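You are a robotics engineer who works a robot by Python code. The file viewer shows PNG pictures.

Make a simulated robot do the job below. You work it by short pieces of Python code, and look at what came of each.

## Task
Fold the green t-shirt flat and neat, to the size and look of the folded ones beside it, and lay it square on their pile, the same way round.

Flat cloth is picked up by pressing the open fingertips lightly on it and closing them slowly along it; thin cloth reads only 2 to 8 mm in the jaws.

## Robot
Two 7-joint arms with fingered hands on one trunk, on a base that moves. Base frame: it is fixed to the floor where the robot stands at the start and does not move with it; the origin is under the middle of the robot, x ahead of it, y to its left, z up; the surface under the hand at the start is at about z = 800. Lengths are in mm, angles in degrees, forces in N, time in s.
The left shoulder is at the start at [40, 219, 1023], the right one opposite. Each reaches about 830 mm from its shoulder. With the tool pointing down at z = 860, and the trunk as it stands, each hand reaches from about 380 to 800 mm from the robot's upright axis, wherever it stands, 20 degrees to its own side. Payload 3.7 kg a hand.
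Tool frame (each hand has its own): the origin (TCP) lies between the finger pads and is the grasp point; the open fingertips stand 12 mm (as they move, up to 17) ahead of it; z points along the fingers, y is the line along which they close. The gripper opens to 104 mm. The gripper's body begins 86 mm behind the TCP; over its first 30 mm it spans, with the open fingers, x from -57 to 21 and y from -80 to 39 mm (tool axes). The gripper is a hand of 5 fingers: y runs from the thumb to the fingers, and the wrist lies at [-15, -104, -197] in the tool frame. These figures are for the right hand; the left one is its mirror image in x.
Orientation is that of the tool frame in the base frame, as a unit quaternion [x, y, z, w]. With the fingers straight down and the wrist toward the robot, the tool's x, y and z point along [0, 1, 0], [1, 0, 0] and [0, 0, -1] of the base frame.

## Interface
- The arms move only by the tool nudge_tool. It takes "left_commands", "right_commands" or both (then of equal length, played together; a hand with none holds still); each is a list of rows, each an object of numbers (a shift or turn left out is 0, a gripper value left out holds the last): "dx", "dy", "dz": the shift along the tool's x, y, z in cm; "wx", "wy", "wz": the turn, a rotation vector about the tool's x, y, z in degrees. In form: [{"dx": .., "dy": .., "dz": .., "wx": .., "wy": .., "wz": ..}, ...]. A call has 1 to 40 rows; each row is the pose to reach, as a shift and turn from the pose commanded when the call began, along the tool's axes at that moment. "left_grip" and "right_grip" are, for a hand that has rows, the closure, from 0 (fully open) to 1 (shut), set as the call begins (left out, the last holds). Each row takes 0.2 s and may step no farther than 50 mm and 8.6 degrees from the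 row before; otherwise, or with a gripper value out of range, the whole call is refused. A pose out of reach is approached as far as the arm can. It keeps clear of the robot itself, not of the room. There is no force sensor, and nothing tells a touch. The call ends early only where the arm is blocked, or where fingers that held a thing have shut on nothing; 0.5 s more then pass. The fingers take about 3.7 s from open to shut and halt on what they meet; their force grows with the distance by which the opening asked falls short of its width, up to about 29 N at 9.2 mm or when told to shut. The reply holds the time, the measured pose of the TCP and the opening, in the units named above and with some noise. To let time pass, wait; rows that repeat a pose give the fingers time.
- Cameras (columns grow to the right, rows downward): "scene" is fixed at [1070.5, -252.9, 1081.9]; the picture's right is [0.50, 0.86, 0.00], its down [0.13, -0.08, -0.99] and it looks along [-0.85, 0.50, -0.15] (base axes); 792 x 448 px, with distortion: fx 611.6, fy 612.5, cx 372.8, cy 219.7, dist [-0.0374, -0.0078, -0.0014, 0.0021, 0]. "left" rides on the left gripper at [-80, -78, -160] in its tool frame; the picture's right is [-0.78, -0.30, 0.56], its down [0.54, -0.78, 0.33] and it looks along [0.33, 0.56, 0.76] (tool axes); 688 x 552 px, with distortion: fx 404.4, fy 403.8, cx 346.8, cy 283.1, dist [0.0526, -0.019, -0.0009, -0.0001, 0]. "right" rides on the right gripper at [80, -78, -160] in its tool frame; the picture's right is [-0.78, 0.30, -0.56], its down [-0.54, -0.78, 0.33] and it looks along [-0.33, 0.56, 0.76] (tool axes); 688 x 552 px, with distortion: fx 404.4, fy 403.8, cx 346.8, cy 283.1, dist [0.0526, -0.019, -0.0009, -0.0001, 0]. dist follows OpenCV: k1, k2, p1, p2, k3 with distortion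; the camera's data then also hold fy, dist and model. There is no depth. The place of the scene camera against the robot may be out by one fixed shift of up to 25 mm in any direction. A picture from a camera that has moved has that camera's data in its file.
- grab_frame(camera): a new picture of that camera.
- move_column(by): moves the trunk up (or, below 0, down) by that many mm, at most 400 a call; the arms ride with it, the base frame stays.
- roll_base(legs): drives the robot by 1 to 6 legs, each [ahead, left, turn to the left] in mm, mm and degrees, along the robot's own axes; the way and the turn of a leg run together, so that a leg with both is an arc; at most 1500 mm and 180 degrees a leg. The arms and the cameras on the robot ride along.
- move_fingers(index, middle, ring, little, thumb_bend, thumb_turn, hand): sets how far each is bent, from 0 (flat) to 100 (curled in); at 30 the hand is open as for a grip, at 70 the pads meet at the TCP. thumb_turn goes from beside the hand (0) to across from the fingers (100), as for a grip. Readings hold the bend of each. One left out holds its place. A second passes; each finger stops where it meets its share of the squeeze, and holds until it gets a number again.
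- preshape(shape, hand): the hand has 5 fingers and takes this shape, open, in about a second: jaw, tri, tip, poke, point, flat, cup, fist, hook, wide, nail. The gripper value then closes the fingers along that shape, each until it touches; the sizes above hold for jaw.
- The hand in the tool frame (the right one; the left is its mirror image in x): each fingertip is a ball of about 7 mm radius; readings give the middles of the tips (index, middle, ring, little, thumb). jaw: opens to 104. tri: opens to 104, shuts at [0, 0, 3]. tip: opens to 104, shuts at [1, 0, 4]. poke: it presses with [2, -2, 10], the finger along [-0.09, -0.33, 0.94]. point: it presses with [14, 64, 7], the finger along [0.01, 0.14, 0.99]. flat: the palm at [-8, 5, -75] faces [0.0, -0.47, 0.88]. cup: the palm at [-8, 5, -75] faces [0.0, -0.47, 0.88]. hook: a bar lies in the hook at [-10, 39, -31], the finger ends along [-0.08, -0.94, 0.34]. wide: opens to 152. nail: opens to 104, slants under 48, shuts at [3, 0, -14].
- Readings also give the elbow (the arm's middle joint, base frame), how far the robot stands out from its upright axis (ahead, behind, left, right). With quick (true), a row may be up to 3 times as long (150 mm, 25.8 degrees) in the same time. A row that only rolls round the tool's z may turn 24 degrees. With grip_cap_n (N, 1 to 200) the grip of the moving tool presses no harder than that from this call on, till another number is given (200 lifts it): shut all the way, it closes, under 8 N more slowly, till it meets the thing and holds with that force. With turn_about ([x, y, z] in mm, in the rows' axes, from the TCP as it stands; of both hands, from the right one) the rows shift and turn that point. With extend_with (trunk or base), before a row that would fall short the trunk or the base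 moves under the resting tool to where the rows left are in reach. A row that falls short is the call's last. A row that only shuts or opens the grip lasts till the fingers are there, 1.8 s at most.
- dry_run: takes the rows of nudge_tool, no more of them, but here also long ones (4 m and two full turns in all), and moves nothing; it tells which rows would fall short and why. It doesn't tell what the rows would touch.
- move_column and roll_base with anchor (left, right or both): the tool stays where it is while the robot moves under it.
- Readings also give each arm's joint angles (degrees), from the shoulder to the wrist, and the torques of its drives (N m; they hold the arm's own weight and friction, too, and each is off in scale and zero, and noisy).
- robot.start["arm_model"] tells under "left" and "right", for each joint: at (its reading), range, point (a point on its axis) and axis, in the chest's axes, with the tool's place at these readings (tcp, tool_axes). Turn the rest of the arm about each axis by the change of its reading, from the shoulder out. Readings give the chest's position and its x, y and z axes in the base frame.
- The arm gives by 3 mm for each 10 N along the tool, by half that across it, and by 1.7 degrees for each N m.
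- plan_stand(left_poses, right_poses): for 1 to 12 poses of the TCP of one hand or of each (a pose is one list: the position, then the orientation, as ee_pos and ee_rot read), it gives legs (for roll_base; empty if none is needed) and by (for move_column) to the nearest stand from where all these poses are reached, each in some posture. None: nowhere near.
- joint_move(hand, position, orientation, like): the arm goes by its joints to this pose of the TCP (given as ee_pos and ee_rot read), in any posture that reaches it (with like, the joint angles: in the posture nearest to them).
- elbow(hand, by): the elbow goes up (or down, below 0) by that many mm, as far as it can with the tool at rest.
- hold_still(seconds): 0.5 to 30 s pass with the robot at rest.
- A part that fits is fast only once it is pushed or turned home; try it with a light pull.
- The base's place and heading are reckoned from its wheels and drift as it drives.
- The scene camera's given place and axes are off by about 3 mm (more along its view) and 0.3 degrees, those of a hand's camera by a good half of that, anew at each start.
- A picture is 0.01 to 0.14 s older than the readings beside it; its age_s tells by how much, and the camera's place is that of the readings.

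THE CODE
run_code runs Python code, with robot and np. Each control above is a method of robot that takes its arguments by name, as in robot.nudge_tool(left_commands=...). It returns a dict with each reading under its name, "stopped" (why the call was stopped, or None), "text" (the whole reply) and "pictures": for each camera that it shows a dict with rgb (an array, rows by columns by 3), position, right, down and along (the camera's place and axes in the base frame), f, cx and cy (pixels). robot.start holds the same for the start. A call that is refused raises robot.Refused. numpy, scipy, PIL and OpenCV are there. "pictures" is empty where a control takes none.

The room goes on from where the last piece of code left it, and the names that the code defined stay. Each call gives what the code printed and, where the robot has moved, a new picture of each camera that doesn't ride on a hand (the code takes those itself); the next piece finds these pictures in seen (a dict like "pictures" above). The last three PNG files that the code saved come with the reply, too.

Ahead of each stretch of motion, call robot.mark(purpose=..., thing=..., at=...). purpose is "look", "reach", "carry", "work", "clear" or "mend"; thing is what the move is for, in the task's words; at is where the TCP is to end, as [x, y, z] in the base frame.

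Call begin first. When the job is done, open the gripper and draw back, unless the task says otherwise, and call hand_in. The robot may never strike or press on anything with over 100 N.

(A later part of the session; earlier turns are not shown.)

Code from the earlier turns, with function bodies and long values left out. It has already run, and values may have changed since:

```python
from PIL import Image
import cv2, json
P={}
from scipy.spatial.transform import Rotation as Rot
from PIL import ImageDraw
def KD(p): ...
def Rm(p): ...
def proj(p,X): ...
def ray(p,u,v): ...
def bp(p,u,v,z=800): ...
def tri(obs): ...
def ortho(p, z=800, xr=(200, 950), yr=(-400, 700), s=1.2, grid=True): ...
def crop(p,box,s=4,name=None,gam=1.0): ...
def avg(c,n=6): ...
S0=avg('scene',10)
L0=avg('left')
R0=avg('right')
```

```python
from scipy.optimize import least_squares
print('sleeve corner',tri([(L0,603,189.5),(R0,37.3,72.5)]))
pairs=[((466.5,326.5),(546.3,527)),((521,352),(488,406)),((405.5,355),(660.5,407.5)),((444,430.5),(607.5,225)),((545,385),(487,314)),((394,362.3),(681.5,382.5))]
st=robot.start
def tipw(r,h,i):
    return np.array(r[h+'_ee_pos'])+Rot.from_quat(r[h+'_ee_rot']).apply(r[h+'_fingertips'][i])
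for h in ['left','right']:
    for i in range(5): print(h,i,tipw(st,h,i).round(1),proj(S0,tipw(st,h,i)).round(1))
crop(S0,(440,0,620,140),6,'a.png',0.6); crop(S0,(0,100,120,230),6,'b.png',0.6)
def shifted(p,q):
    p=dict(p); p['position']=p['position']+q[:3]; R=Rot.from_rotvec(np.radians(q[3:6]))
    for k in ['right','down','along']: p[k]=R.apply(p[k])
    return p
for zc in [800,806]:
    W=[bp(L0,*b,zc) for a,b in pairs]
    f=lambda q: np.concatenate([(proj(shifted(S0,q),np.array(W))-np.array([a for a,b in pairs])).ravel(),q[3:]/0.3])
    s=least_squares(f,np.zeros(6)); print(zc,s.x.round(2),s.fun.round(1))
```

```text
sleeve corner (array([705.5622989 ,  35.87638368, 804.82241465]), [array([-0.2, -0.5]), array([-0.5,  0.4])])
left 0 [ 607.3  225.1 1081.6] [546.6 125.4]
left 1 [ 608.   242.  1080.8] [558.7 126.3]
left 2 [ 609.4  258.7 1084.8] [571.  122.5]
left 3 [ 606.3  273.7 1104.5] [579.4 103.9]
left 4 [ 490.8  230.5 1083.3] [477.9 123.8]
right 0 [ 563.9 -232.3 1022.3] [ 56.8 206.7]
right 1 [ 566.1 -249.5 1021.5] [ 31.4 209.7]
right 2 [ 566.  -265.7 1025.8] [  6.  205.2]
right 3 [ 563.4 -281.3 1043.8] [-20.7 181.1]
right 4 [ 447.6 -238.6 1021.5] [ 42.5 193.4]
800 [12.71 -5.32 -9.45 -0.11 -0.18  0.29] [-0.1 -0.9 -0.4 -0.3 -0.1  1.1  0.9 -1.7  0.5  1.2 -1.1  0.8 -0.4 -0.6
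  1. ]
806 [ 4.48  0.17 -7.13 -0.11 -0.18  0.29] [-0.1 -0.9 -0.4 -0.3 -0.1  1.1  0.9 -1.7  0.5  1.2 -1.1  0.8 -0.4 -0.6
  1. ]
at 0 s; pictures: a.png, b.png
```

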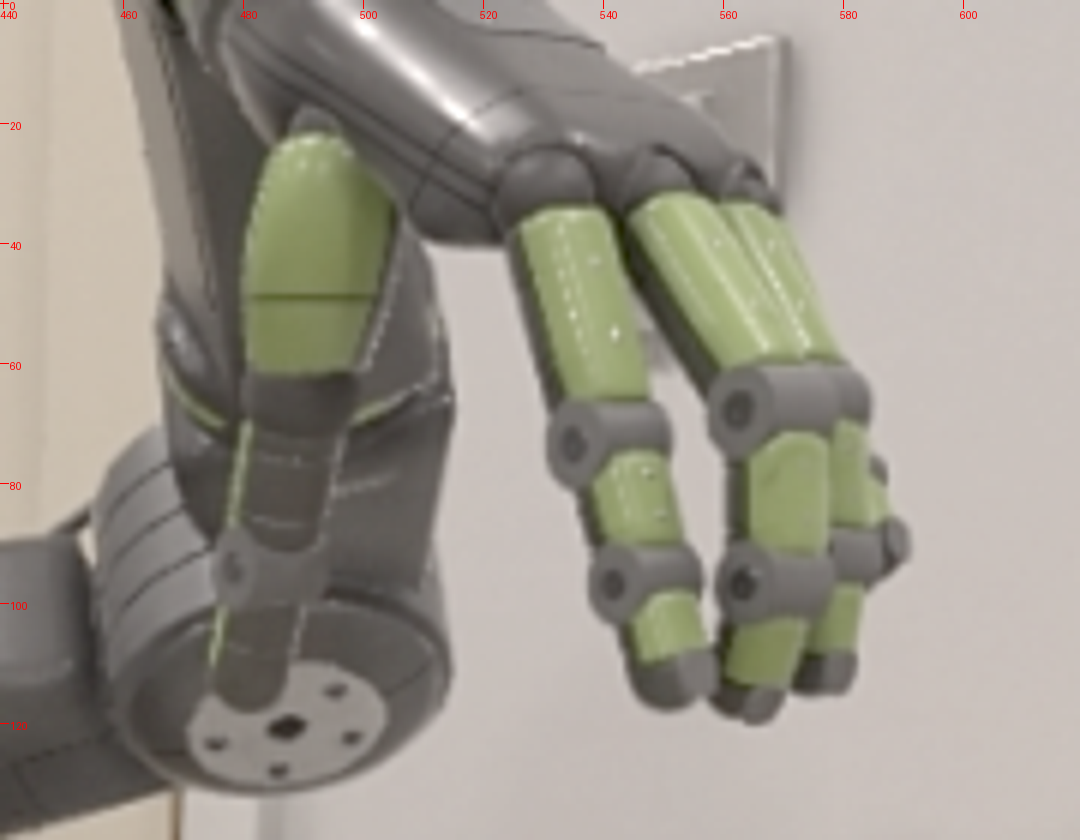

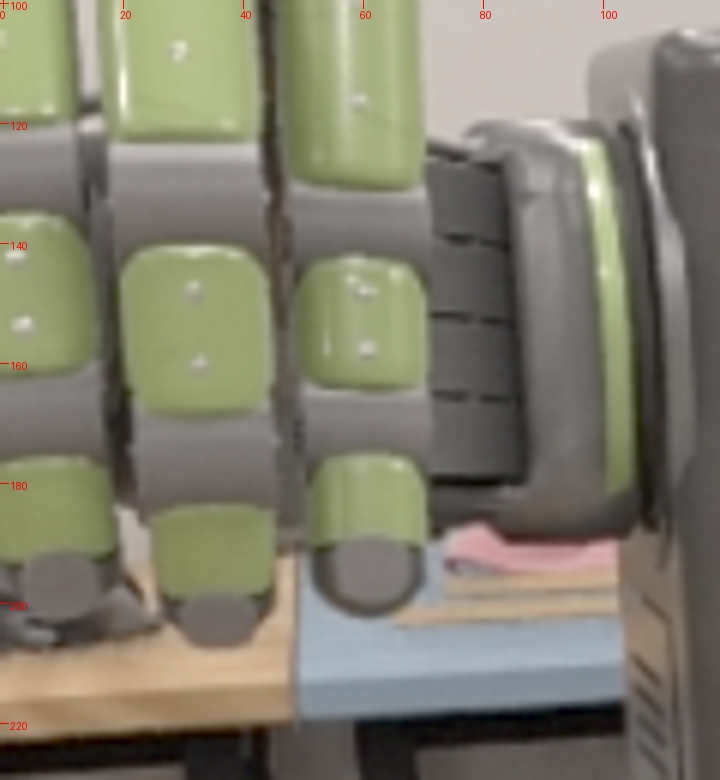

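```python
tips=[(tipw(st,'left',0),(551.5,111)),(tipw(st,'left',1),(564,113)),(tipw(st,'left',4),(481,111.5)),(tipw(st,'right',0),(60.5,193)),(tipw(st,'right',1),(35,197.5)),(tipw(st,'right',2),(8.5,193))]
def f(q):
    W=[bp(L0,*b,q[6]) for a,b in pairs]+[t[0] for t in tips]
    U=[a for a,b in pairs]+[t[1] for t in tips]
    return np.concatenate([(proj(shifted(S0,q),np.array(W))-np.array(U)).ravel(),q[3:6]/0.3,[(q[6]-805)/3]])
s=least_squares(f,np.r_[np.zeros(6),805]); print(s.x.round(2),s.fun.round(1))
QS=s.x[:6]
def SC(p): return shifted(p,QS)
S0c=SC(S0)
ortho(S0c,805,xr=(150,850),yr=(-300,700),s=1.5).save('a.png')
# pile
print(tri([(S0c,673,295),(L0,266,512)]))
print(tri([(S0c,680,299),(L0,277,472)]))
print(tri([(S0c,562,313),(L0,418,449)]))
print(tri([(S0c,549,328),(L0,438,459)]))
ortho(S0c,845,xr=(300,680),yr=(250,650),s=2.5).save('b.png')
ortho(L0,845,xr=(300,680),yr=(250,650),s=2.5).save('c.png')
```

```text
[ 1.1300e+00  4.2000e-01 -1.7000e+00 -3.8000e-01 -8.9000e-01  3.0000e-01
  8.0377e+02] [ 0.9 -2.7  1.  -1.2  0.7  0.1  2.1 -0.1  2.1  1.5 -0.4  0.1 -2.   2.7
 -2.3  1.6 -0.3  0.7 -1.   0.3 -0.8 -1.3  0.4 -1.3 -1.3 -3.   1.  -0.4]
(array([558.95923174, 540.56846422, 827.89737209]), [array([ 0.9, -0.5]), array([1.1, 0.4])])
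(array([592.40144501, 505.43581818, 836.16046643]), [array([ 0.8, -0.5]), array([1. , 0.3])])
(array([548.95609999, 323.62361343, 833.56088624]), [array([-0.6,  0.2]), array([-0.7, -0.2])])
(array([536.22567973, 315.9845363 , 811.22041917]), [array([-0.3,  0.1]), array([-0.4, -0.1])])
at 0 s; pictures: a.png, b.png, c.png
```

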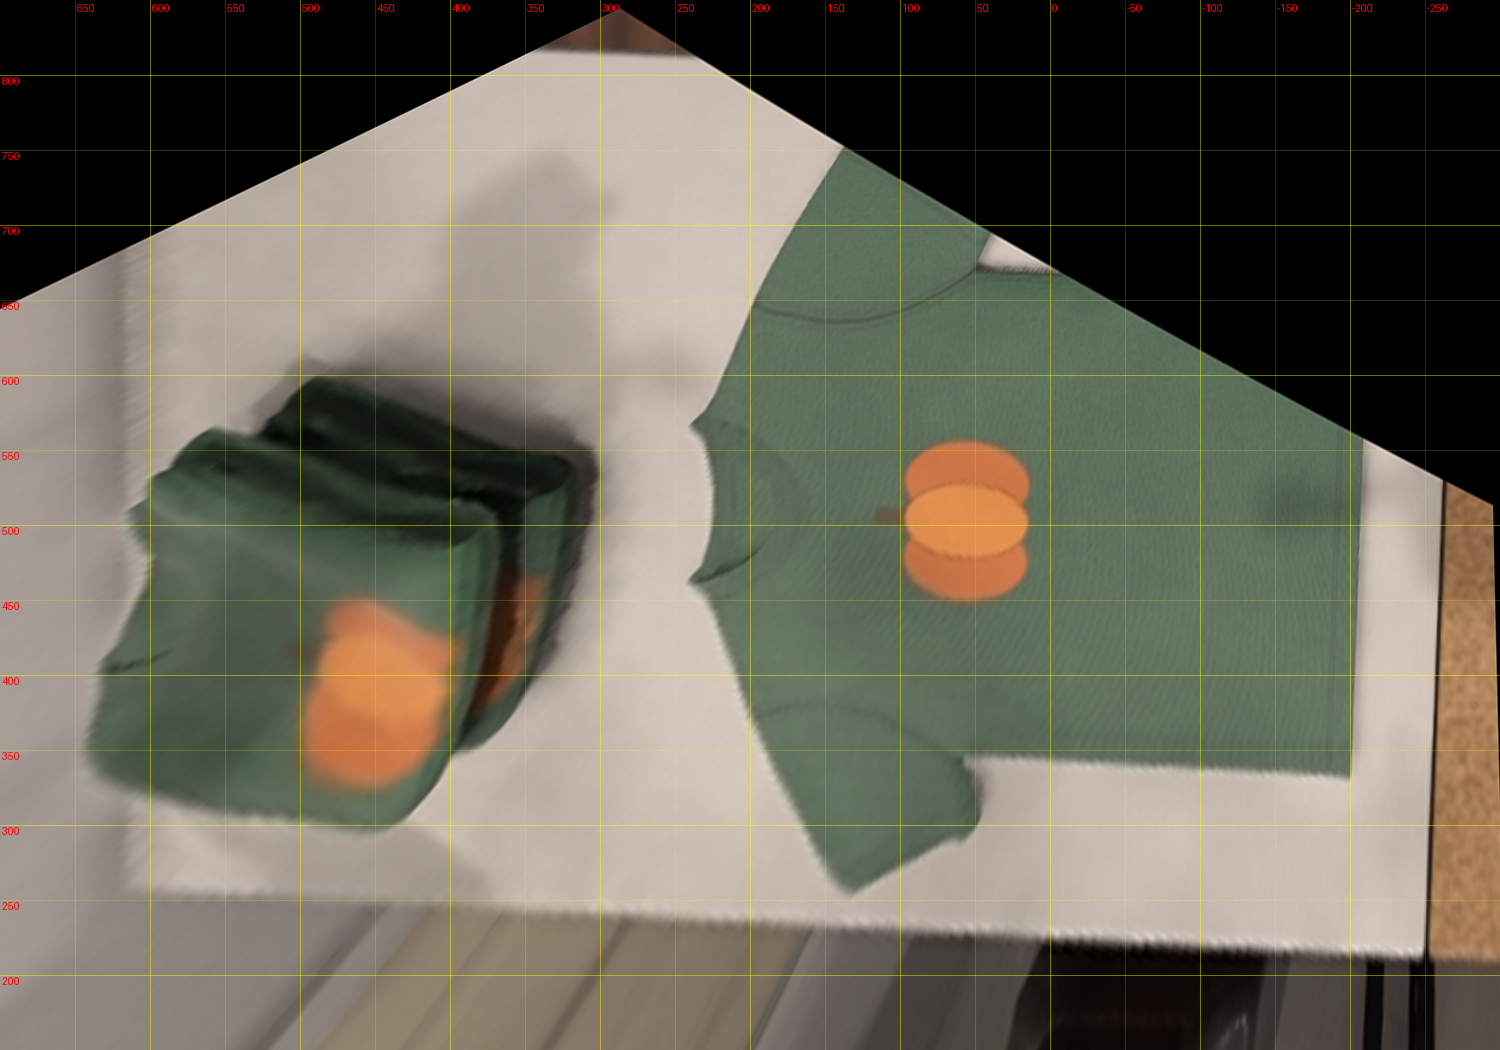

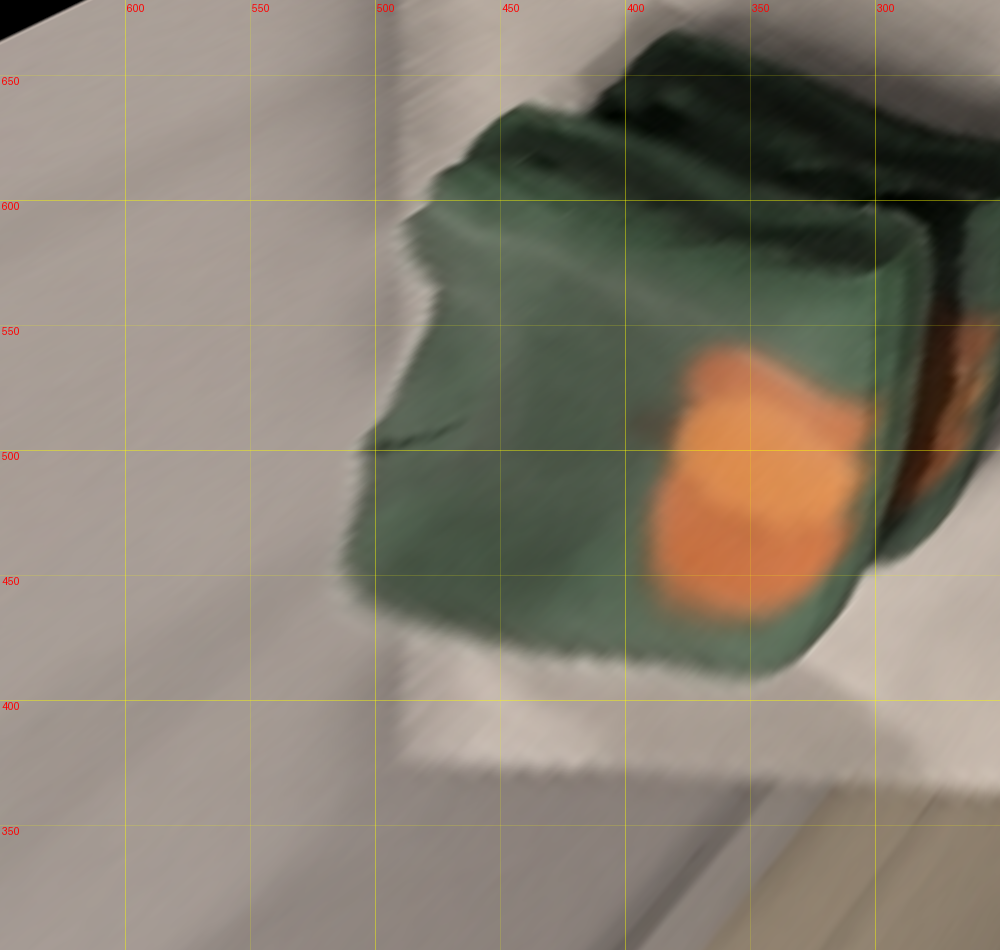

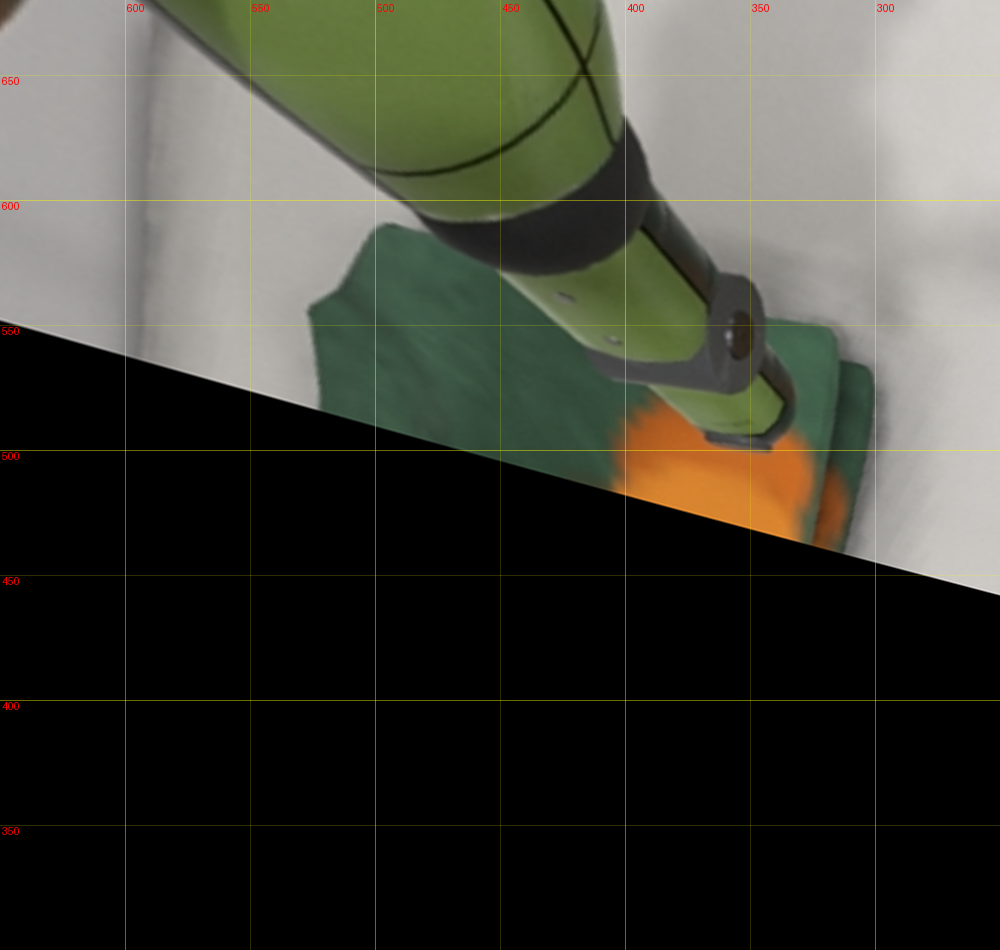

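```python
AM=st['arm_model']
def fk(h,q,full=False):
    m=AM[h]; R=np.eye(3); t=np.zeros(3); pts=[]; axs=[]
    for i in range(7):
        a=np.array(m['axis'][i]); a=a/np.linalg.norm(a); p=np.array(m['point'][i])
        pts.append(R@p+t); axs.append(R@a)
        Ri=Rot.from_rotvec(a*np.radians(q[i]-m['at'][i])).as_matrix()
        t=R@(p-Ri@p)+t; R=R@Ri
    P_=R@np.array(m['tcp'])+t; Rt=R@np.array(m['tool_axes']).T
    return (P_,Rt,np.array(pts),np.array(axs)) if full else (P_,Rt)
def Rz(a): return Rot.from_euler('z',a,degrees=True).as_matrix()
R_DOWN=np.array([[0,1,0],[1,0,0],[0,0,-1.]]).T
def ori(yaw=0,pitch=0,roll=0):
    # yaw: heading of tool y (thumb->fingers) from +x; pitch>0: finger direction leans toward tool +y (away from wrist); roll about tool y
    return Rz(yaw)@R_DOWN@Rot.from_euler('x',-pitch,degrees=True).as_matrix()@Rot.from_euler('y',roll,degrees=True).as_matrix()
def ik(h,pos,R,base=(0,0,0),cz=1022,q0=None,iters=60):
    B=Rz(base[2]); o=np.array([base[0],base[1],cz])+B@np.array([3,0,0])
    p=B.T@(np.array(pos,float)-o); Rc=B.T@R
    rg=np.array(AM[h]['range']); q=np.array(AM[h]['at'] if q0 is None else q0,float)
    lo,hi=rg[:,0]+3,rg[:,1]-3; lo[3]=12
    for it in range(iters):
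        P_,Rt,pts,axs=fk(h,q,True)
        e=np.r_[p-P_,200*Rot.from_matrix(Rc@Rt.T).as_rotvec()]
        if np.linalg.norm(e)<0.5: break
        J=np.vstack([np.cross(axs,P_-pts).T,200*axs.T])
        e2=e*min(1,60/np.linalg.norm(e)); w=np.ones(7)
        for k in range(3):
            Jw=J*w; dq=np.degrees(Jw.T@np.linalg.solve(Jw@Jw.T+200*np.eye(6),e2))
            bad=((q+dq>hi)&(q>=hi-.01))|((q+dq<lo)&(q<=lo+.01))
            if not bad.any(): break
            w[bad]=0
        q=np.clip(q+dq,lo,hi)
    P_,Rt,pts,axs=fk(h,q,True)
    return q,np.linalg.norm(e),pts@B.T+o
print(ori(0,30))
for h in ['left','right']:
    for yaw in ([0,-30,-60,-90] if h=='left' else [0,30,60,90]):
        print(h,yaw)
        for x in [260,300,340,400,500,600,650,700,740]:
            print(x,' '.join('%4.0f'%ik(h,[x,y,812],ori(yaw))[1] for y in [-200,-100,0,100,200,300,400,500]))
```

```text
[[ 0.         0.8660254  0.5      ]
 [ 1.         0.         0.       ]
 [ 0.         0.5       -0.8660254]]
left 0
260   24    0    5   60   88   63   10    0
300   10    0    0   39   61   41    0    0
340    0    0    0   15   34   18    0    0
400    0    0    0    0    0    0    0    0
500    0    0    0    0    0    0    0    0
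600   21    0    0    0    0    0    0    0
650   58    0    0    0    0    0    0    0
700  130   28    0    0    0    0    0   12
740  124   42   13    0    0    0   11   38
left -30
260    0    0   26   66   66   28    0    0
300    0    0    6   41   41    9    0    0
340    0    0    0   14   15    0    0    0
400    0    0    0    0    0    0    0    0
500    0    0    0    0    0    0    0    0
600    0    0    0    0    0    0    0    0
650   93    0    0    0    0    0    0   13
700   52   13    0    0    0    0   11   42
740   87   40   17    5    5   15   36   66
left -60
260    0    0   18   41   31    0    0    0
300    0    0    0   14    6    0    0    0
340    0    0    0    0    0    0    0    0
400    0    0    0    0    0    0    0    0
500    0    0    0    0    0    0    0    0
600    5    0    0    0    0    0    0   22
650   33    0    0    0    0    0   16   49
700   65   33   14    6    9   23   46   77
740   90   60   41   34   36   49   71  101
left -90
260    0    0    0    5    0    0    0    0
300    0    0    0    0    0    0    0    0
340    0    0    0    0    0    0    0    0
400    0    0    0    0    0    0    0    0
500    0    0    0    0    0    0    0    0
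600   44    1    0    0    0    0   20   54
650   61   33   16    9   13   27   51   82
700   92   65   49   42   46   59   81  111
740  118   92   76   69   72   85  106  134
right 0
260   88   60    6    0   23   96  316  428
300   61   39    0    0   10  168  287  447
340   34   15    0    0    0  153  302  436
400    0    0    0    0    0  145  288  420
500    0    0    0    0    0  144  271  389
600    0    0    0    0   21  199  215  396
650    0    0    0    0   82  272  339  372
700    0    0    0   28   64  141  373  422
740    0    0   13   42  123  214  308  396
right 30
260   66   66   26    0    0  120  256  389
300   41   41    6    0    0   95  233  374
340   15   14    0    0    0  100  218  366
400    0    0    0    0    0   66  218  353
500    0    0    0    0    0  111  219  340
600    0    0    0    0    0   80  226  385
650   15    0    0    0  112  129  229  348
700   86   16    9   18   91  167  255  399
740   64   72   31   48   91  150  279  348
right 60
260   53   41   18    0    0   28  180  316
300   28   14    0    0    0    6  177  305
340   21    0    0    0    0    1  165  311
400   29    0    0    0    0    1  173  308
500   49   23    3    0    0   41  198  309
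600  133  234  140   51   71  147  131  315
650  214  189  133   91   69  117  203  295
700  223  201  178  160   89  155  291  288
740  248  227  196  103  166  147  202  389
right 90
260   98   38    0    0    0    0  109  290
300   88   33    8    0    0    1  158  296
340   87   44   34    9    7   32  185  295
400   97   60   27   40   90  106  158  198
500  115   74   42  177  179  188  159  270
600   70   67  271  255  254  246  185  277
650   67   63   59  288  284  262  197  284
700   78   73  327  315  303  267  211  293
740   94   89  239  333  307  265  226  304
at 0 s; pictures: none, as the robot has not moved
```

```python
def pose(p,R): return [float(v) for v in p]+[float(v) for v in Rot.from_matrix(R).as_quat()]
def ps(L,Rr):
    try:
        r=robot.plan_stand(left_poses=L,right_poses=Rr); print(r['text'])
    except Exception as e: print('ERR',e)
ps([pose([346,180,812],ori(-65))],[pose([666,180,812],ori(60))])
ps([pose([346,180,812],ori(-65)),pose([346,220,1220],ori(-65)),pose([346,-150,830],ori(-65))],[pose([666,180,812],ori(60)),pose([666,220,1220],ori(60)),pose([666,-150,830],ori(60,20))])
ps([pose([430,540,860],ori(79)),pose([360,130,815],ori(79))],[pose([570,512,860],ori(79)),pose([500,100,815],ori(79))])
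ps([pose([430,540,860],ori(79))],[pose([570,512,860],ori(79))])
ps([pose([570,512,860],ori(79))],[pose([430,540,860],ori(79))])
```

```text
legs: [[75.0, 150.0, 0.0], [0.0, 0.0, 15.0]]
by: 0.0
legs: [[150.0, 75.0, 0.0]]
by: 200.0
legs: None
by: None
legs: [[150.0, 300.0, 0.0], [0.0, 0.0, 15.0]]
by: 100.0
legs: [[75.0, 300.0, 0.0]]
by: 0.0
at 0 s; pictures: scene
```

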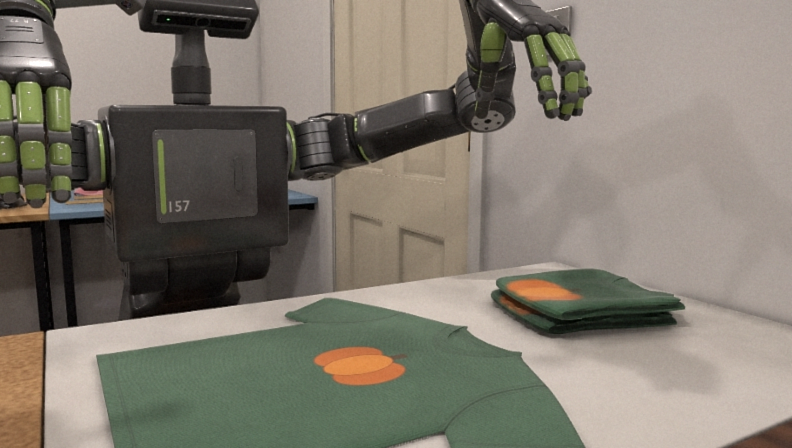

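```python
crop(S0,(60,80,360,340),4.5,'a.png',0.45)
def symfit(uvR,uvL):
    f=lambda q: np.r_[proj(S0c,[q[0],-q[1],q[2]])-uvR,proj(S0c,[q[0],q[1],q[2]])-uvL]
    s=least_squares(f,[100,150,1000]); return s.x.round(0),s.fun.round(1)
print(symfit((110,106),(286,107)),symfit((118,262),(288,246)))
print('table corners',bp(S0c,555,261.5,800),bp(S0c,45,331,800),bp(S0c,790,325,800))
crop(S0,(400,0,792,340),3,'b.png',0.8)
```

```text
(array([ 102.,  138., 1093.]), array([-0. ,  0.1,  0. , -0.1])) (array([ 91., 140., 856.]), array([ 0.1,  1.1, -0.1, -1.3]))
table corners [246.37131743 630.81498545 800.        ] [ 198.98194897 -249.98911142  800.        ] [675.34320267 633.33862431 800.        ]
at 0 s; pictures: a.png, b.png
```

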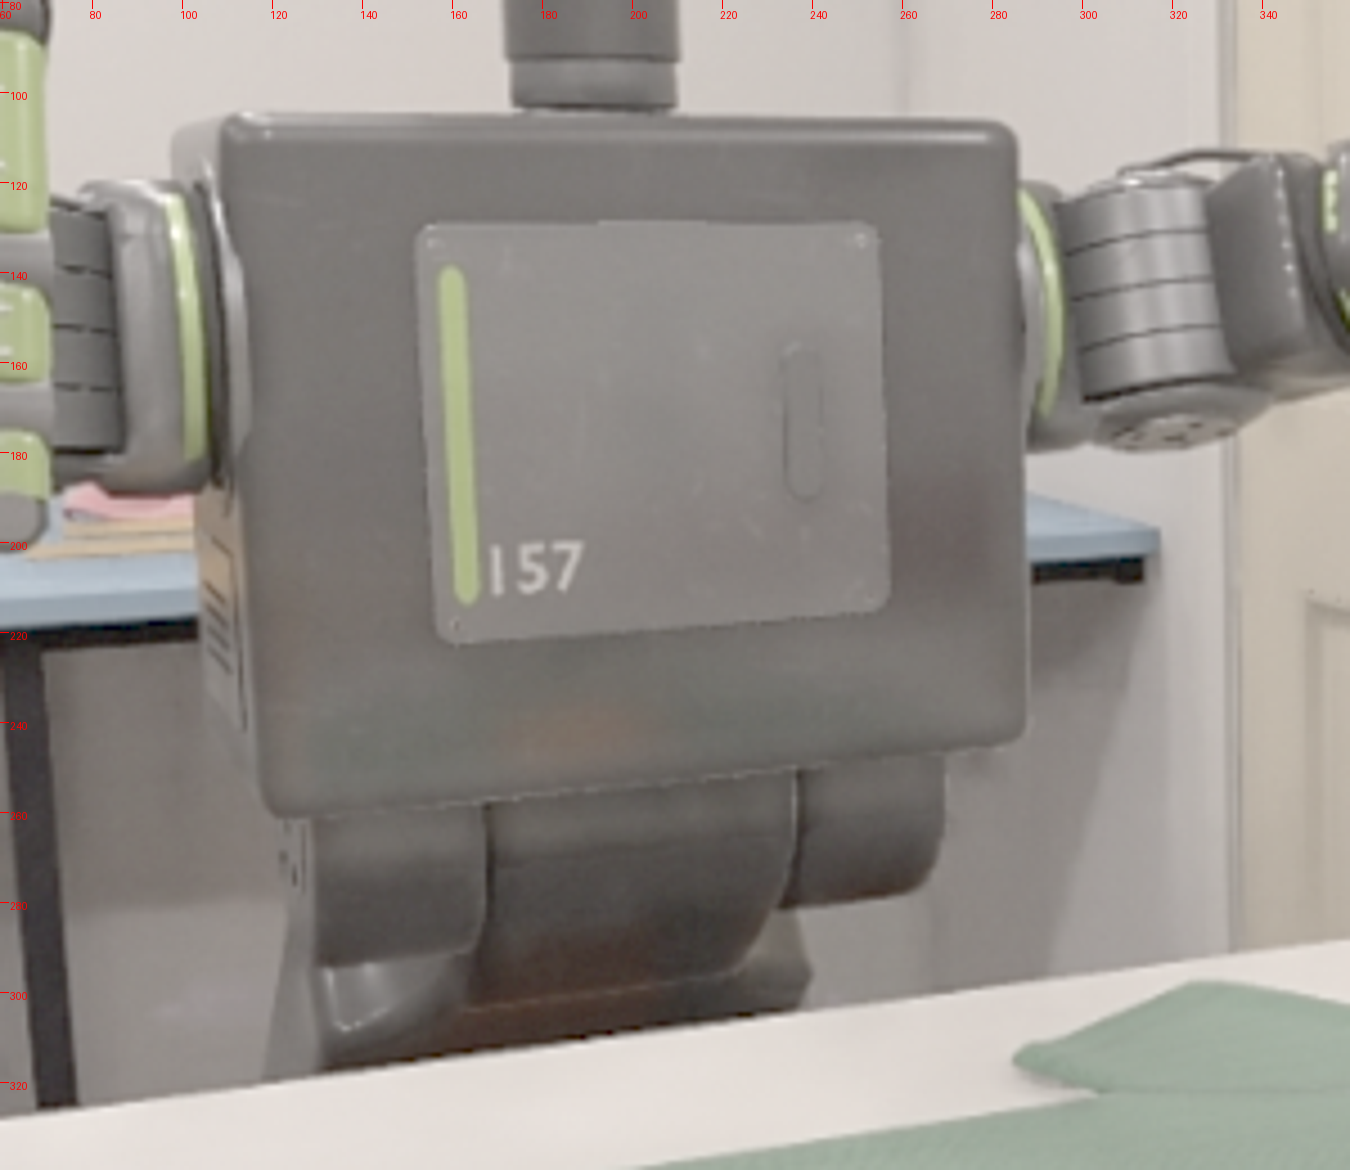

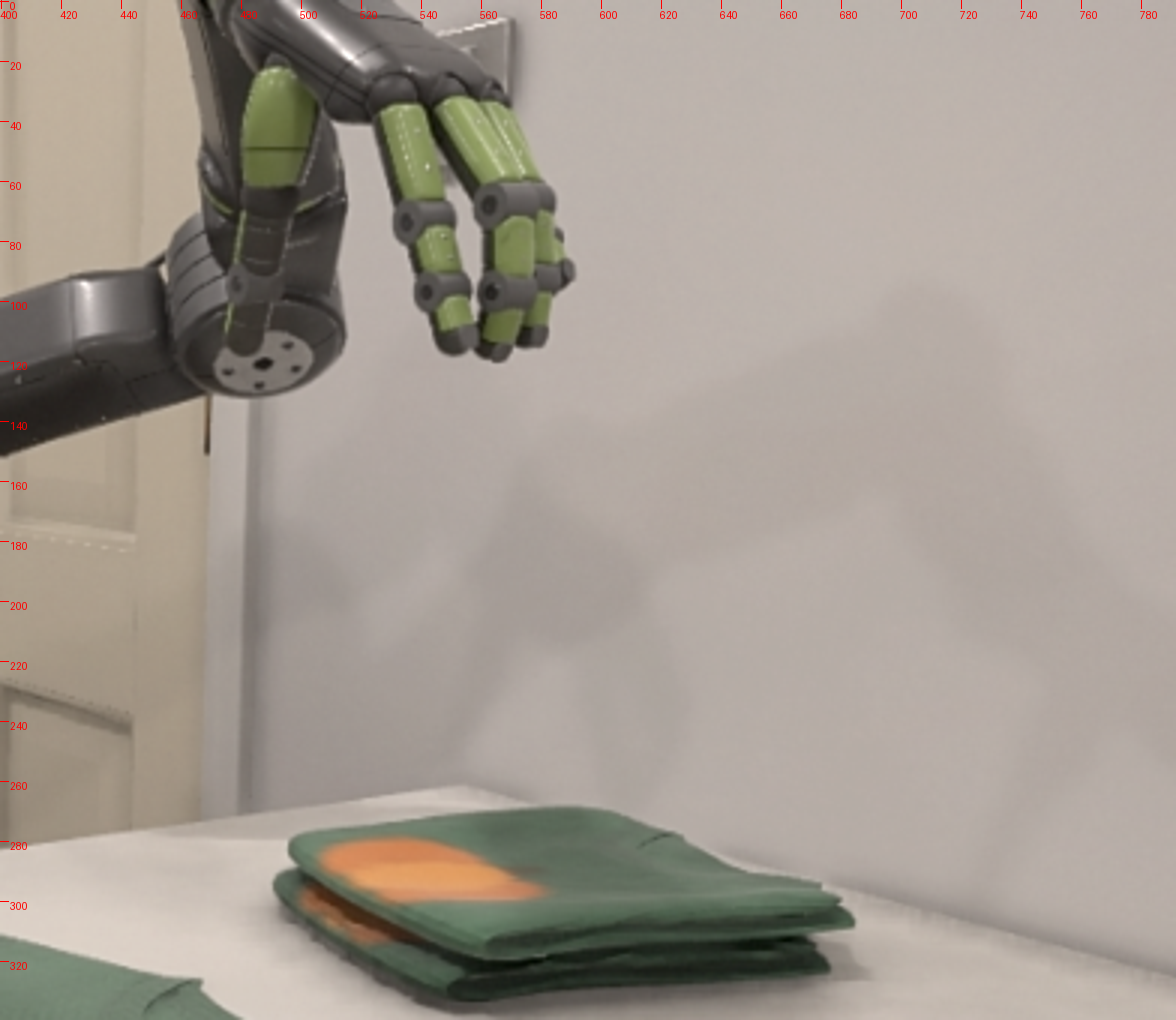

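```python
import time
def Rod(a,t):
    K=np.array([[0,-a[2],a[1]],[a[2],0,-a[0]],[-a[1],a[0],0]]); return np.eye(3)+np.sin(t)*K+(1-np.cos(t))*K@K
_A={h:(np.array(AM[h]['axis'])/np.linalg.norm(AM[h]['axis'],axis=1)[:,None],np.array(AM[h]['point']),np.array(AM[h]['at']),np.array(AM[h]['tcp']),np.array(AM[h]['tool_axes']).T) for h in ['left','right']}
def fk(h,q,full=False):
    A,Pn,at,tcp,T=_A[h]; R=np.eye(3); t=np.zeros(3); pts=np.zeros((7,3)); axs=np.zeros((7,3))
    for i in range(7):
        p=Pn[i]; pts[i]=R@p+t; axs[i]=R@A[i]; Ri=Rod(A[i],np.radians(q[i]-at[i])); t=R@(p-Ri@p)+t; R=R@Ri
    return (R@tcp+t,R@T,pts,axs) if full else (R@tcp+t,R@T)
def ik2(h,pos,R,base=(0,0,0),cz=1022,q0=None,reg=0.01):
    B=Rz(base[2]); o=np.array([base[0],base[1],cz])+B@np.array([3,0,0])
    p=B.T@(np.array(pos,float)-o); Rc=B.T@R
    rg=np.array(AM[h]['range']); q0=np.array(AM[h]['at'] if q0 is None else q0,float)
    lo,hi=rg[:,0]+4,rg[:,1]-4; lo[3]=14
    if h=='right': lo[5]=5
    else: hi[5]=-5
    q0=np.clip(q0,lo+.01,hi-.01)
    def f(q):
        P_,Rt=fk(h,q); return np.r_[P_-p,200*cv2.Rodrigues(Rt@Rc.T)[0].ravel(),reg*(q-q0)]
    def J(q):
        P_,Rt,pts,axs=fk(h,q,True); return np.vstack([np.radians(np.cross(axs,P_-pts).T),np.radians(200*axs.T),reg*np.eye(7)])
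    s=least_squares(f,q0,jac=J,bounds=(lo,hi),max_nfev=60)
    pts=fk(h,s.x,True)[2]
    return s.x,np.linalg.norm(s.fun[:6]),pts@B.T+o
t=time.time()
for base in [(0,0,0),(40,80,0),(40,80,10),(20,60,15),(0,60,25)]:
    print(base)
    for h,p,o in [('right',[660,185,812],(60,)),('right',[660,185,812],(45,)),('right',[660,270,1200],(60,20)),('right',[660,-115,825],(60,20)),('right',[660,-115,825],(80,30)),('left',[350,185,812],(-65,)),('left',[350,270,1200],(-65,)),('left',[350,-115,825],(-75,)),('left',[350,-115,825],(-75,-20))]:
        q,e,pts=ik2(h,p,ori(*o),base); print('  ',h,p,o,round(e),q.round(),pts[3].round())
print(time.time()-t)
```

```text
(0, 0, 0)
   right [660, 185, 812] (60,) 64 [  94.  -11. -108.   45.  -90.   35. -168.] [ 349. -141. 1036.]
   right [660, 185, 812] (45,) 35 [  91.  -17. -102.   32.  -90.   43. -168.] [ 340. -110. 1023.]
   right [660, 270, 1200] (60, 20) 95 [ 117.  -17.  -80.   31.  -90.   41. -168.] [ 304. -106. 1160.]
   right [660, -115, 825] (60, 20) 64 [ 104.   35. -125.   85.  -96.    5. -168.] [ 304. -389. 1079.]
   right [660, -115, 825] (80, 30) 121 [  96.   41. -113.   90. -111.    5. -168.] [ 293. -412. 1041.]
   left [350, 185, 812] (-65,) 0 [ 78.  75. -80. 132.  93. -55. -10.] [ 142.  520. 1005.]
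   left [350, 270, 1200] (-65,) 0 [ 126.   54.  -63.   81.  126. -111.  -12.] [ 197.  466. 1148.]
   left [350, -115, 825] (-75,) 0 [ 79.  14. -79. 112.  69. -67.  23.] [349. 278. 967.]
   left [350, -115, 825] (-75, -20) 0 [ 85.   2. -81.  96.  80. -84.  19.] [358. 208. 998.]
(40, 80, 0)
   right [660, 185, 812] (60,) 41 [  96.    4. -107.   64.  -90.   38. -168.] [ 397. -141. 1054.]
   right [660, 185, 812] (45,) 5 [  93.   -0.  -99.   53.  -90.   47. -168.] [ 398. -119. 1035.]
   right [660, 270, 1200] (60, 20) 65 [ 117.   -5.  -75.   46.  -90.   52. -168.] [ 359.  -91. 1169.]
   right [660, -115, 825] (60, 20) 71 [ 110.   48. -131.   95. -101.    5. -168.] [ 297. -363. 1089.]
   right [660, -115, 825] (80, 30) 131 [ 101.   52. -120.   99. -114.    5. -168.] [ 286. -380. 1055.]
   left [350, 185, 812] (-65,) 6 [ 84.  62. -87. 140.  78. -55.  16.] [ 249.  569. 1007.]
   left [350, 270, 1200] (-65,) 0 [ 118.   45.  -45.   93.  123. -111.    9.] [ 282.  514. 1144.]
   left [350, -115, 825] (-75,) 0 [ 81.  -1. -83. 105.  64. -68.  32.] [394. 274. 976.]
   left [350, -115, 825] (-75, -20) 0 [ 86. -13. -82.  87.  79. -83.  24.] [ 385.  208. 1005.]
(40, 80, 10)
   right [660, 185, 812] (60,) 26 [  97.   18. -106.   72.  -90.   41. -168.] [ 434. -153. 1056.]
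   right [660, 185, 812] (45,) 0 [  80.   15.  -75.   67. -114.   62. -164.] [ 432. -140.  975.]
   right [660, 270, 1200] (60, 20) 47 [ 117.    6.  -75.   51.  -90.   57. -168.] [ 398.  -95. 1171.]
   right [660, -115, 825] (60, 20) 65 [ 121.   61. -143.  102. -102.    5. -168.] [ 311. -371. 1095.]
   right [660, -115, 825] (80, 30) 125 [ 111.   66. -130.  106. -115.    5. -168.] [ 302. -385. 1061.]
   left [350, 185, 812] (-65,) 0 [ 75.  48. -77. 134.  78. -62.  10.] [222. 560. 969.]
   left [350, 270, 1200] (-65,) 0 [ 113.   33.  -42.   87.  118. -111.    4.] [ 257.  504. 1144.]
   left [350, -115, 825] (-75,) 0 [ 81. -11. -83.  98.  68. -65.  25.] [356. 279. 978.]
   left [350, -115, 825] (-75, -20) 15 [ 95. -19. -90.  84.  89. -70.  19.] [ 352.  234. 1048.]
(20, 60, 15)
   right [660, 185, 812] (60,) 27 [  97.   21. -106.   69.  -90.   41. -168.] [ 432. -154. 1054.]
   right [660, 185, 812] (45,) 0 [  80.   18.  -74.   64. -114.   62. -164.] [ 431. -139.  976.]
   right [660, 270, 1200] (60, 20) 49 [ 117.    9.  -78.   49.  -90.   56. -168.] [ 394.  -97. 1171.]
   right [660, -115, 825] (60, 20) 63 [ 121.   66. -143.  101. -103.    5. -168.] [ 315. -382. 1083.]
   right [660, -115, 825] (80, 30) 122 [ 114.   70. -133.  105. -115.    5. -168.] [ 306. -393. 1060.]
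   left [350, 185, 812] (-65,) 0 [ 74.  43. -75. 125.  83. -63.   0.] [180. 539. 960.]
   left [350, 270, 1200] (-65,) 0 [ 113.   28.  -44.   78.  116. -111.   -6.] [ 216.  483. 1146.]
   left [350, -115, 825] (-75,) 0 [ 80. -12. -83.  94.  71. -64.  16.] [317. 279. 975.]
   left [350, -115, 825] (-75, -20) 21 [ 95. -19. -90.  83.  90. -68.  13.] [ 317.  240. 1046.]
(0, 60, 25)
   right [660, 185, 812] (60,) 22 [  98.   35. -108.   75.  -90.   41. -168.] [ 444. -156. 1057.]
   right [660, 185, 812] (45,) 0 [  79.   33.  -73.   72. -114.   62. -161.] [ 443. -147.  975.]
   right [660, 270, 1200] (60, 20) 42 [ 118.   21.  -81.   53.  -90.   59. -168.] [ 410.  -95. 1170.]
   right [660, -115, 825] (60, 20) 71 [ 127.   83. -143.  104. -110.   14. -168.] [ 307. -384. 1040.]
   right [660, -115, 825] (80, 30) 127 [ 124.   84. -143.  106. -119.    5. -168.] [ 303. -387. 1033.]
   left [350, 185, 812] (-65,) 0 [ 73.  27. -73. 112.  85. -67. -10.] [143. 512. 944.]
   left [350, 270, 1200] (-65,) 0 [ 113.   14.  -43.   64.  110. -111.  -17.] [ 173.  452. 1156.]
   left [350, -115, 825] (-75,) 11 [ 89. -19. -90.  86.  85. -51.   6.] [ 262.  289. 1017.]
   left [350, -115, 825] (-75, -20) 61 [ 93. -19. -90.  86.  90. -60.   6.] [ 262.  289. 1037.]
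0.5384752750396729
at 0 s; pictures: none, as the robot has not moved
```

```python
from scipy.spatial.transform import Slerp
HS=['left','right']
CMD={h:(np.array(st[h+'_ee_pos'],float),Rot.from_quat(st[h+'_ee_rot']).as_matrix()) for h in HS}
LAST=st
def torow(h,p,R,ref=None):
    p0,R0_=ref or CMD[h]; d=R0_.T@(np.array(p,float)-p0)/10; w=np.degrees(Rot.from_matrix(R0_.T@R).as_rotvec())
    return dict(dx=float(d[0]),dy=float(d[1]),dz=float(d[2]),wx=float(w[0]),wy=float(w[1]),wz=float(w[2]))
def seg(a,b,n):
    s=Slerp([0,1],Rot.from_matrix([a[1],b[1]]))
    return [(np.array(a[0],float)*(1-t)+np.array(b[0],float)*t,s(t).as_matrix()) for t in np.arange(1,n+1)/n]
def path(W,step=35,ang=7):
    # W: {hand:[(p,R),...]} same count of waypoints
    out={h:[] for h in W}; cur={h:CMD[h] for h in W}; K=len(next(iter(W.values())))
    for k in range(K):
        sp=step[k] if isinstance(step,(list,tuple)) else step
        n=max(max(int(np.ceil(np.linalg.norm(np.array(W[h][k][0])-cur[h][0])/sp-1e-6)),int(np.ceil(np.degrees(Rot.from_matrix(cur[h][1].T@W[h][k][1]).magnitude())/ang-1e-6)),1) for h in W)
        for h in W: out[h]+=seg(cur[h],W[h][k],n); cur[h]=(np.array(W[h][k][0],float),W[h][k][1])
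    return out
def report(r,hs=HS):
    print('t',r['time_s'],'stopped',r['stopped'],'chest',r['chest position'],'out',r['stands out'])
    for h in hs:
        e=np.array(r[h+'_ee_pos'])-CMD[h][0]; a=np.degrees(Rot.from_matrix(Rot.from_quat(r[h+'_ee_rot']).as_matrix()@CMD[h][1].T).as_rotvec())
        print(h,r[h+'_ee_pos'],'err',e.round(1),a.round(1),'open',r[h+'_opening'],'elbow',r[h+'_elbow'])
        print('   q',r[h+'_joint angles'],'tq',r[h+'_joint torques']); print('   tips',r[h+'_fingertips'])
def play(T,grip=None,show=True,**kw):
    global LAST
    N=len(next(iter(T.values())))
    for i in range(0,N,40):
        a={h+'_commands':[torow(h,*x) for x in T[h][i:i+40]] for h in T}
        if grip is not None and i==0:
            for h in T:
                g=grip.get(h) if isinstance(grip,dict) else grip
                if g is not None: a[h+'_grip']=float(g)
        r=robot.nudge_tool(**a,**kw); LAST=r
        for h in T: CMD[h]=T[h][i:i+40][-1]
        if r['stopped']: print('STOPPED',r['text']); break
    if show: report(r,list(T))
    return r
def go(W,step=35,ang=7,grip=None,**kw): return play(path(W,step,ang),grip,**kw)
def dry(W):
    try: print(robot.dry_run(**{h+'_commands':[torow(h,*x) for x in W[h]] for h in W})['text'])
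    except Exception as e: print('ERR',e)
def sync(r=None):
    r=r or LAST
    for h in HS: CMD[h]=(np.array(r[h+'_ee_pos'],float),Rot.from_quat(r[h+'_ee_rot']).as_matrix())
def wp(x,y,z,*o): return (np.array([x,y,z],float),ori(*o))
W={h:[wp(595,y,816,0),wp(620,y,1000,0,10),wp(745,y,1150,0,35),wp(600,y,990,0,30),wp(500,y,900,0,30),wp(420,y,830,0,25),wp(420,y,830,0,35)] for h,y in [('left',195),('right',-188)]}
dry(W)
for cz in [1022,1100,1150]:
    print(cz)
    for h in HS:
        q=None
        for p,R in W[h]+[wp(725,90,816,0) if h=='left' else wp(645,-190,816,0)]:
            q,e,pts=ik2(h,p,R,cz=cz,q0=q); print('  ',h,p,round(e),q.round(),pts[3].round())
```

```text
left hand would fall short: row 6, 7 (row 6: joint 4 at its end (1 is at the shoulder); short by 36.0 mm and 2.0 degrees; the last pose is in reach with the trunk moved by 50.0 mm; with extend_with the robot looks for a place from which the rows are in reach)
right hand would fall short: row 6, 7 (row 6: joint 4, 5 at its end (1 is at the shoulder); short by 36.0 mm and 2.0 degrees; the last pose is in reach with the trunk moved by 50.0 mm; with extend_with the robot looks for a place from which the rows are in reach)
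left fingertips at the last pose, as now bent (base frame): [[469.0, 189.0, 862.0], [470.0, 206.0, 861.0], [469.0, 223.0, 865.0], [455.0, 238.0, 879.0], [372.0, 195.0, 795.0]]
right fingertips at the last pose, as now bent (base frame): [[468.0, -182.0, 862.0], [470.0, -199.0, 862.0], [467.0, -216.0, 865.0], [455.0, -231.0, 879.0], [372.0, -188.0, 795.0]]
1022
   left [595. 195. 816.] 0 [ 80.  42. -78.  93.  55. -72.  53.] [286. 419. 986.]
   left [ 620.  195. 1000.] 0 [ 97.  39. -71.  88.  60. -81.  46.] [ 297.  405. 1060.]
   left [ 745.  195. 1150.] 0 [105.  25. -70.  57.  49. -58.  35.] [ 324.  336. 1107.]
   left [600. 195. 990.] 0 [ 89.  50. -72. 111.  37. -72.  63.] [ 261.  448. 1026.]
   left [500. 195. 900.] 0 [ 77.  60. -77. 135.  22. -78.  78.] [212. 485. 989.]
   left [420. 195. 830.] 34 [ 117.   54. -134.  140.   22.  -69.  107.] [ 224.  468. 1100.]
   left [420. 195. 830.] 45 [ 110.   49. -143.  140.   -7.  -81.  123.] [ 251.  451. 1081.]
   left [725.  90. 816.] 0 [ 89.   7. -90.  37.  68. -58.  37.] [ 358.  237. 1017.]
   right [ 595. -188.  816.] 0 [  79.   41.  -76.   93. -127.   74. -128.] [ 289. -413.  979.]
   right [ 620. -188. 1000.] 0 [  95.   38.  -69.   88. -122.   82. -134.] [ 301. -399. 1055.]
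   right [ 745. -188. 1150.] 0 [ 105.   24.  -69.   57. -132.   59. -144.] [ 326. -332. 1106.]
   right [ 600. -188.  990.] 0 [  89.   48.  -72.  111. -144.   73. -117.] [ 266. -444. 1024.]
   right [ 500. -188.  900.] 0 [  77.   59.  -76.  135. -158.   79. -102.] [ 219. -480.  986.]
   right [ 420. -188.  830.] 34 [  59.   58.  -69.  140. -160.   84. -104.] [ 201. -479.  936.]
   right [ 420. -188.  830.] 52 [ 120.   31. -143.  140. -160.   86.  -49.] [ 289. -372. 1149.]
   right [ 645. -190.  816.] 0 [ 106.   32. -119.   78. -103.   48. -124.] [ 312. -371. 1091.]
1100
   left [595. 195. 816.] 0 [ 72.  42. -80.  91.  47. -65.  56.] [ 281.  415. 1028.]
   left [ 620.  195. 1000.] 0 [ 88.  42. -73.  93.  53. -75.  51.] [ 290.  417. 1099.]
   left [ 745.  195. 1150.] 0 [ 97.  30. -72.  68.  42. -55.  45.] [ 321.  363. 1142.]
   left [600. 195. 990.] 0 [ 79.  51. -75. 113.  26. -68.  69.] [ 253.  454. 1066.]
   left [500. 195. 900.] 0 [ 65.  60. -81. 133.   6. -73.  84.] [ 203.  483. 1028.]
   left [420. 195. 830.] 5 [  70.   62. -106.  140.   -6.  -78.   99.] [ 197.  489. 1038.]
   left [420. 195. 830.] 0 [  64.   61. -110.  140.  -25.  -83.  104.] [ 192.  488. 1022.]
   left [725.  90. 816.] 0 [ 75.   3. -67.  32.  45. -56.  32.] [ 350.  219. 1028.]
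   right [ 595. -188.  816.] 0 [  71.   40.  -78.   91. -134.   66. -125.] [ 283. -410. 1022.]
   right [ 620. -188. 1000.] 0 [  87.   41.  -71.   93. -128.   76. -129.] [ 294. -412. 1093.]
   right [ 745. -188. 1150.] 0 [  96.   29.  -70.   68. -140.   56. -136.] [ 325. -358. 1138.]
   right [ 600. -188.  990.] 0 [  79.   50.  -75.  113. -155.   68. -110.] [ 257. -449. 1065.]
   right [ 500. -188.  900.] 22 [ 121.   41. -140.  131. -160.   69.  -61.] [ 262. -417. 1215.]
   right [ 420. -188.  830.] 37 [ 112.   34. -143.  139. -160.   83.  -51.] [ 297. -386. 1188.]
   right [ 420. -188.  830.] 57 [ 107.   22. -143.  139. -160.  101.  -40.] [ 331. -328. 1172.]
   right [ 645. -190.  816.] 0 [  98.   30. -121.   75. -111.   42. -118.] [ 323. -364. 1129.]
1150
   left [595. 195. 816.] 0 [ 65.  40. -78.  87.  41. -61.  55.] [ 276.  407. 1046.]
   left [ 620.  195. 1000.] 0 [ 80.  42. -71.  95.  47. -72.  52.] [ 286.  419. 1115.]
   left [ 745.  195. 1150.] 0 [ 90.  32. -69.  73.  35. -54.  48.] [ 320.  371. 1156.]
   left [600. 195. 990.] 0 [ 69.  50. -72. 113.  18. -65.  71.] [ 246.  451. 1080.]
   left [500. 195. 900.] 0 [ 53.  58. -78. 129.  -3. -70.  85.] [ 192.  477. 1043.]
   left [420. 195. 830.] 0 [ 42.  60. -84. 134. -16. -74.  92.] [ 159.  485. 1023.]
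   left [420. 195. 830.] 0 [ 37.  60. -87. 132. -34. -75.  98.] [ 148.  483. 1010.]
   left [725.  90. 816.] 0 [ 70.  -3. -50.  22.  30. -51.  25.] [ 342.  189. 1053.]
   right [ 595. -188.  816.] 0 [  66.   39.  -80.   87. -139.   61. -123.] [ 279. -403. 1049.]
   right [ 620. -188. 1000.] 0 [  81.   42.  -73.   95. -133.   72. -126.] [ 289. -415. 1118.]
   right [ 745. -188. 1150.] 0 [  90.   31.  -71.   73. -145.   54. -131.] [ 322. -368. 1160.]
   right [ 600. -188.  990.] 1 [ 104.   47. -116.  112. -160.   58.  -83.] [ 264. -440. 1199.]
   right [ 500. -188.  900.] 37 [ 115.   33. -143.  127. -160.   71.  -54.] [ 294. -382. 1253.]
   right [ 420. -188.  830.] 50 [ 103.   28. -143.  133. -160.   86.  -47.] [ 323. -357. 1203.]
   right [ 420. -188.  830.] 69 [  98.   19. -143.  132. -160.  102.  -38.] [ 345. -308. 1179.]
   right [ 645. -190.  816.] 0 [  93.   27. -125.   72. -115.   36. -113.] [ 330. -351. 1157.]
at 0 s; pictures: scene
```

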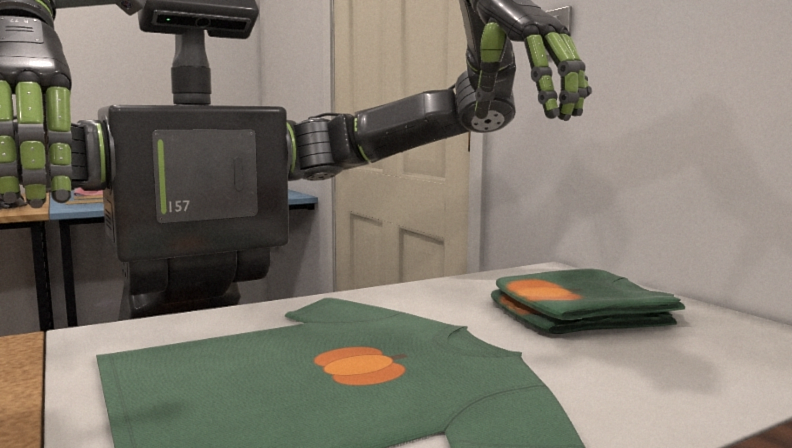

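```python
robot.mark(purpose='reach',thing='green t-shirt, hem at the far fold line',at=[590,-188,816])
p,R=wp(575,-188,960,0)
r=robot.joint_move(hand='right',position=p.tolist(),orientation=Rot.from_matrix(R).as_quat().tolist(),like=[92,45,-70,98,62,-85,50])
LAST=r; CMD['right']=(p,R); report(r)
```

```text
Traceback (most recent call last):
  File "code12", line 4, in <module>
    r=robot.joint_move(hand='right',position=p.tolist(),orientation=Rot.from_matrix(R).as_quat().tolist(),like=[92,45,-70,98,62,-85,50])
Refused: it found no way there; nothing moved
at 0 s; pictures: scene
```

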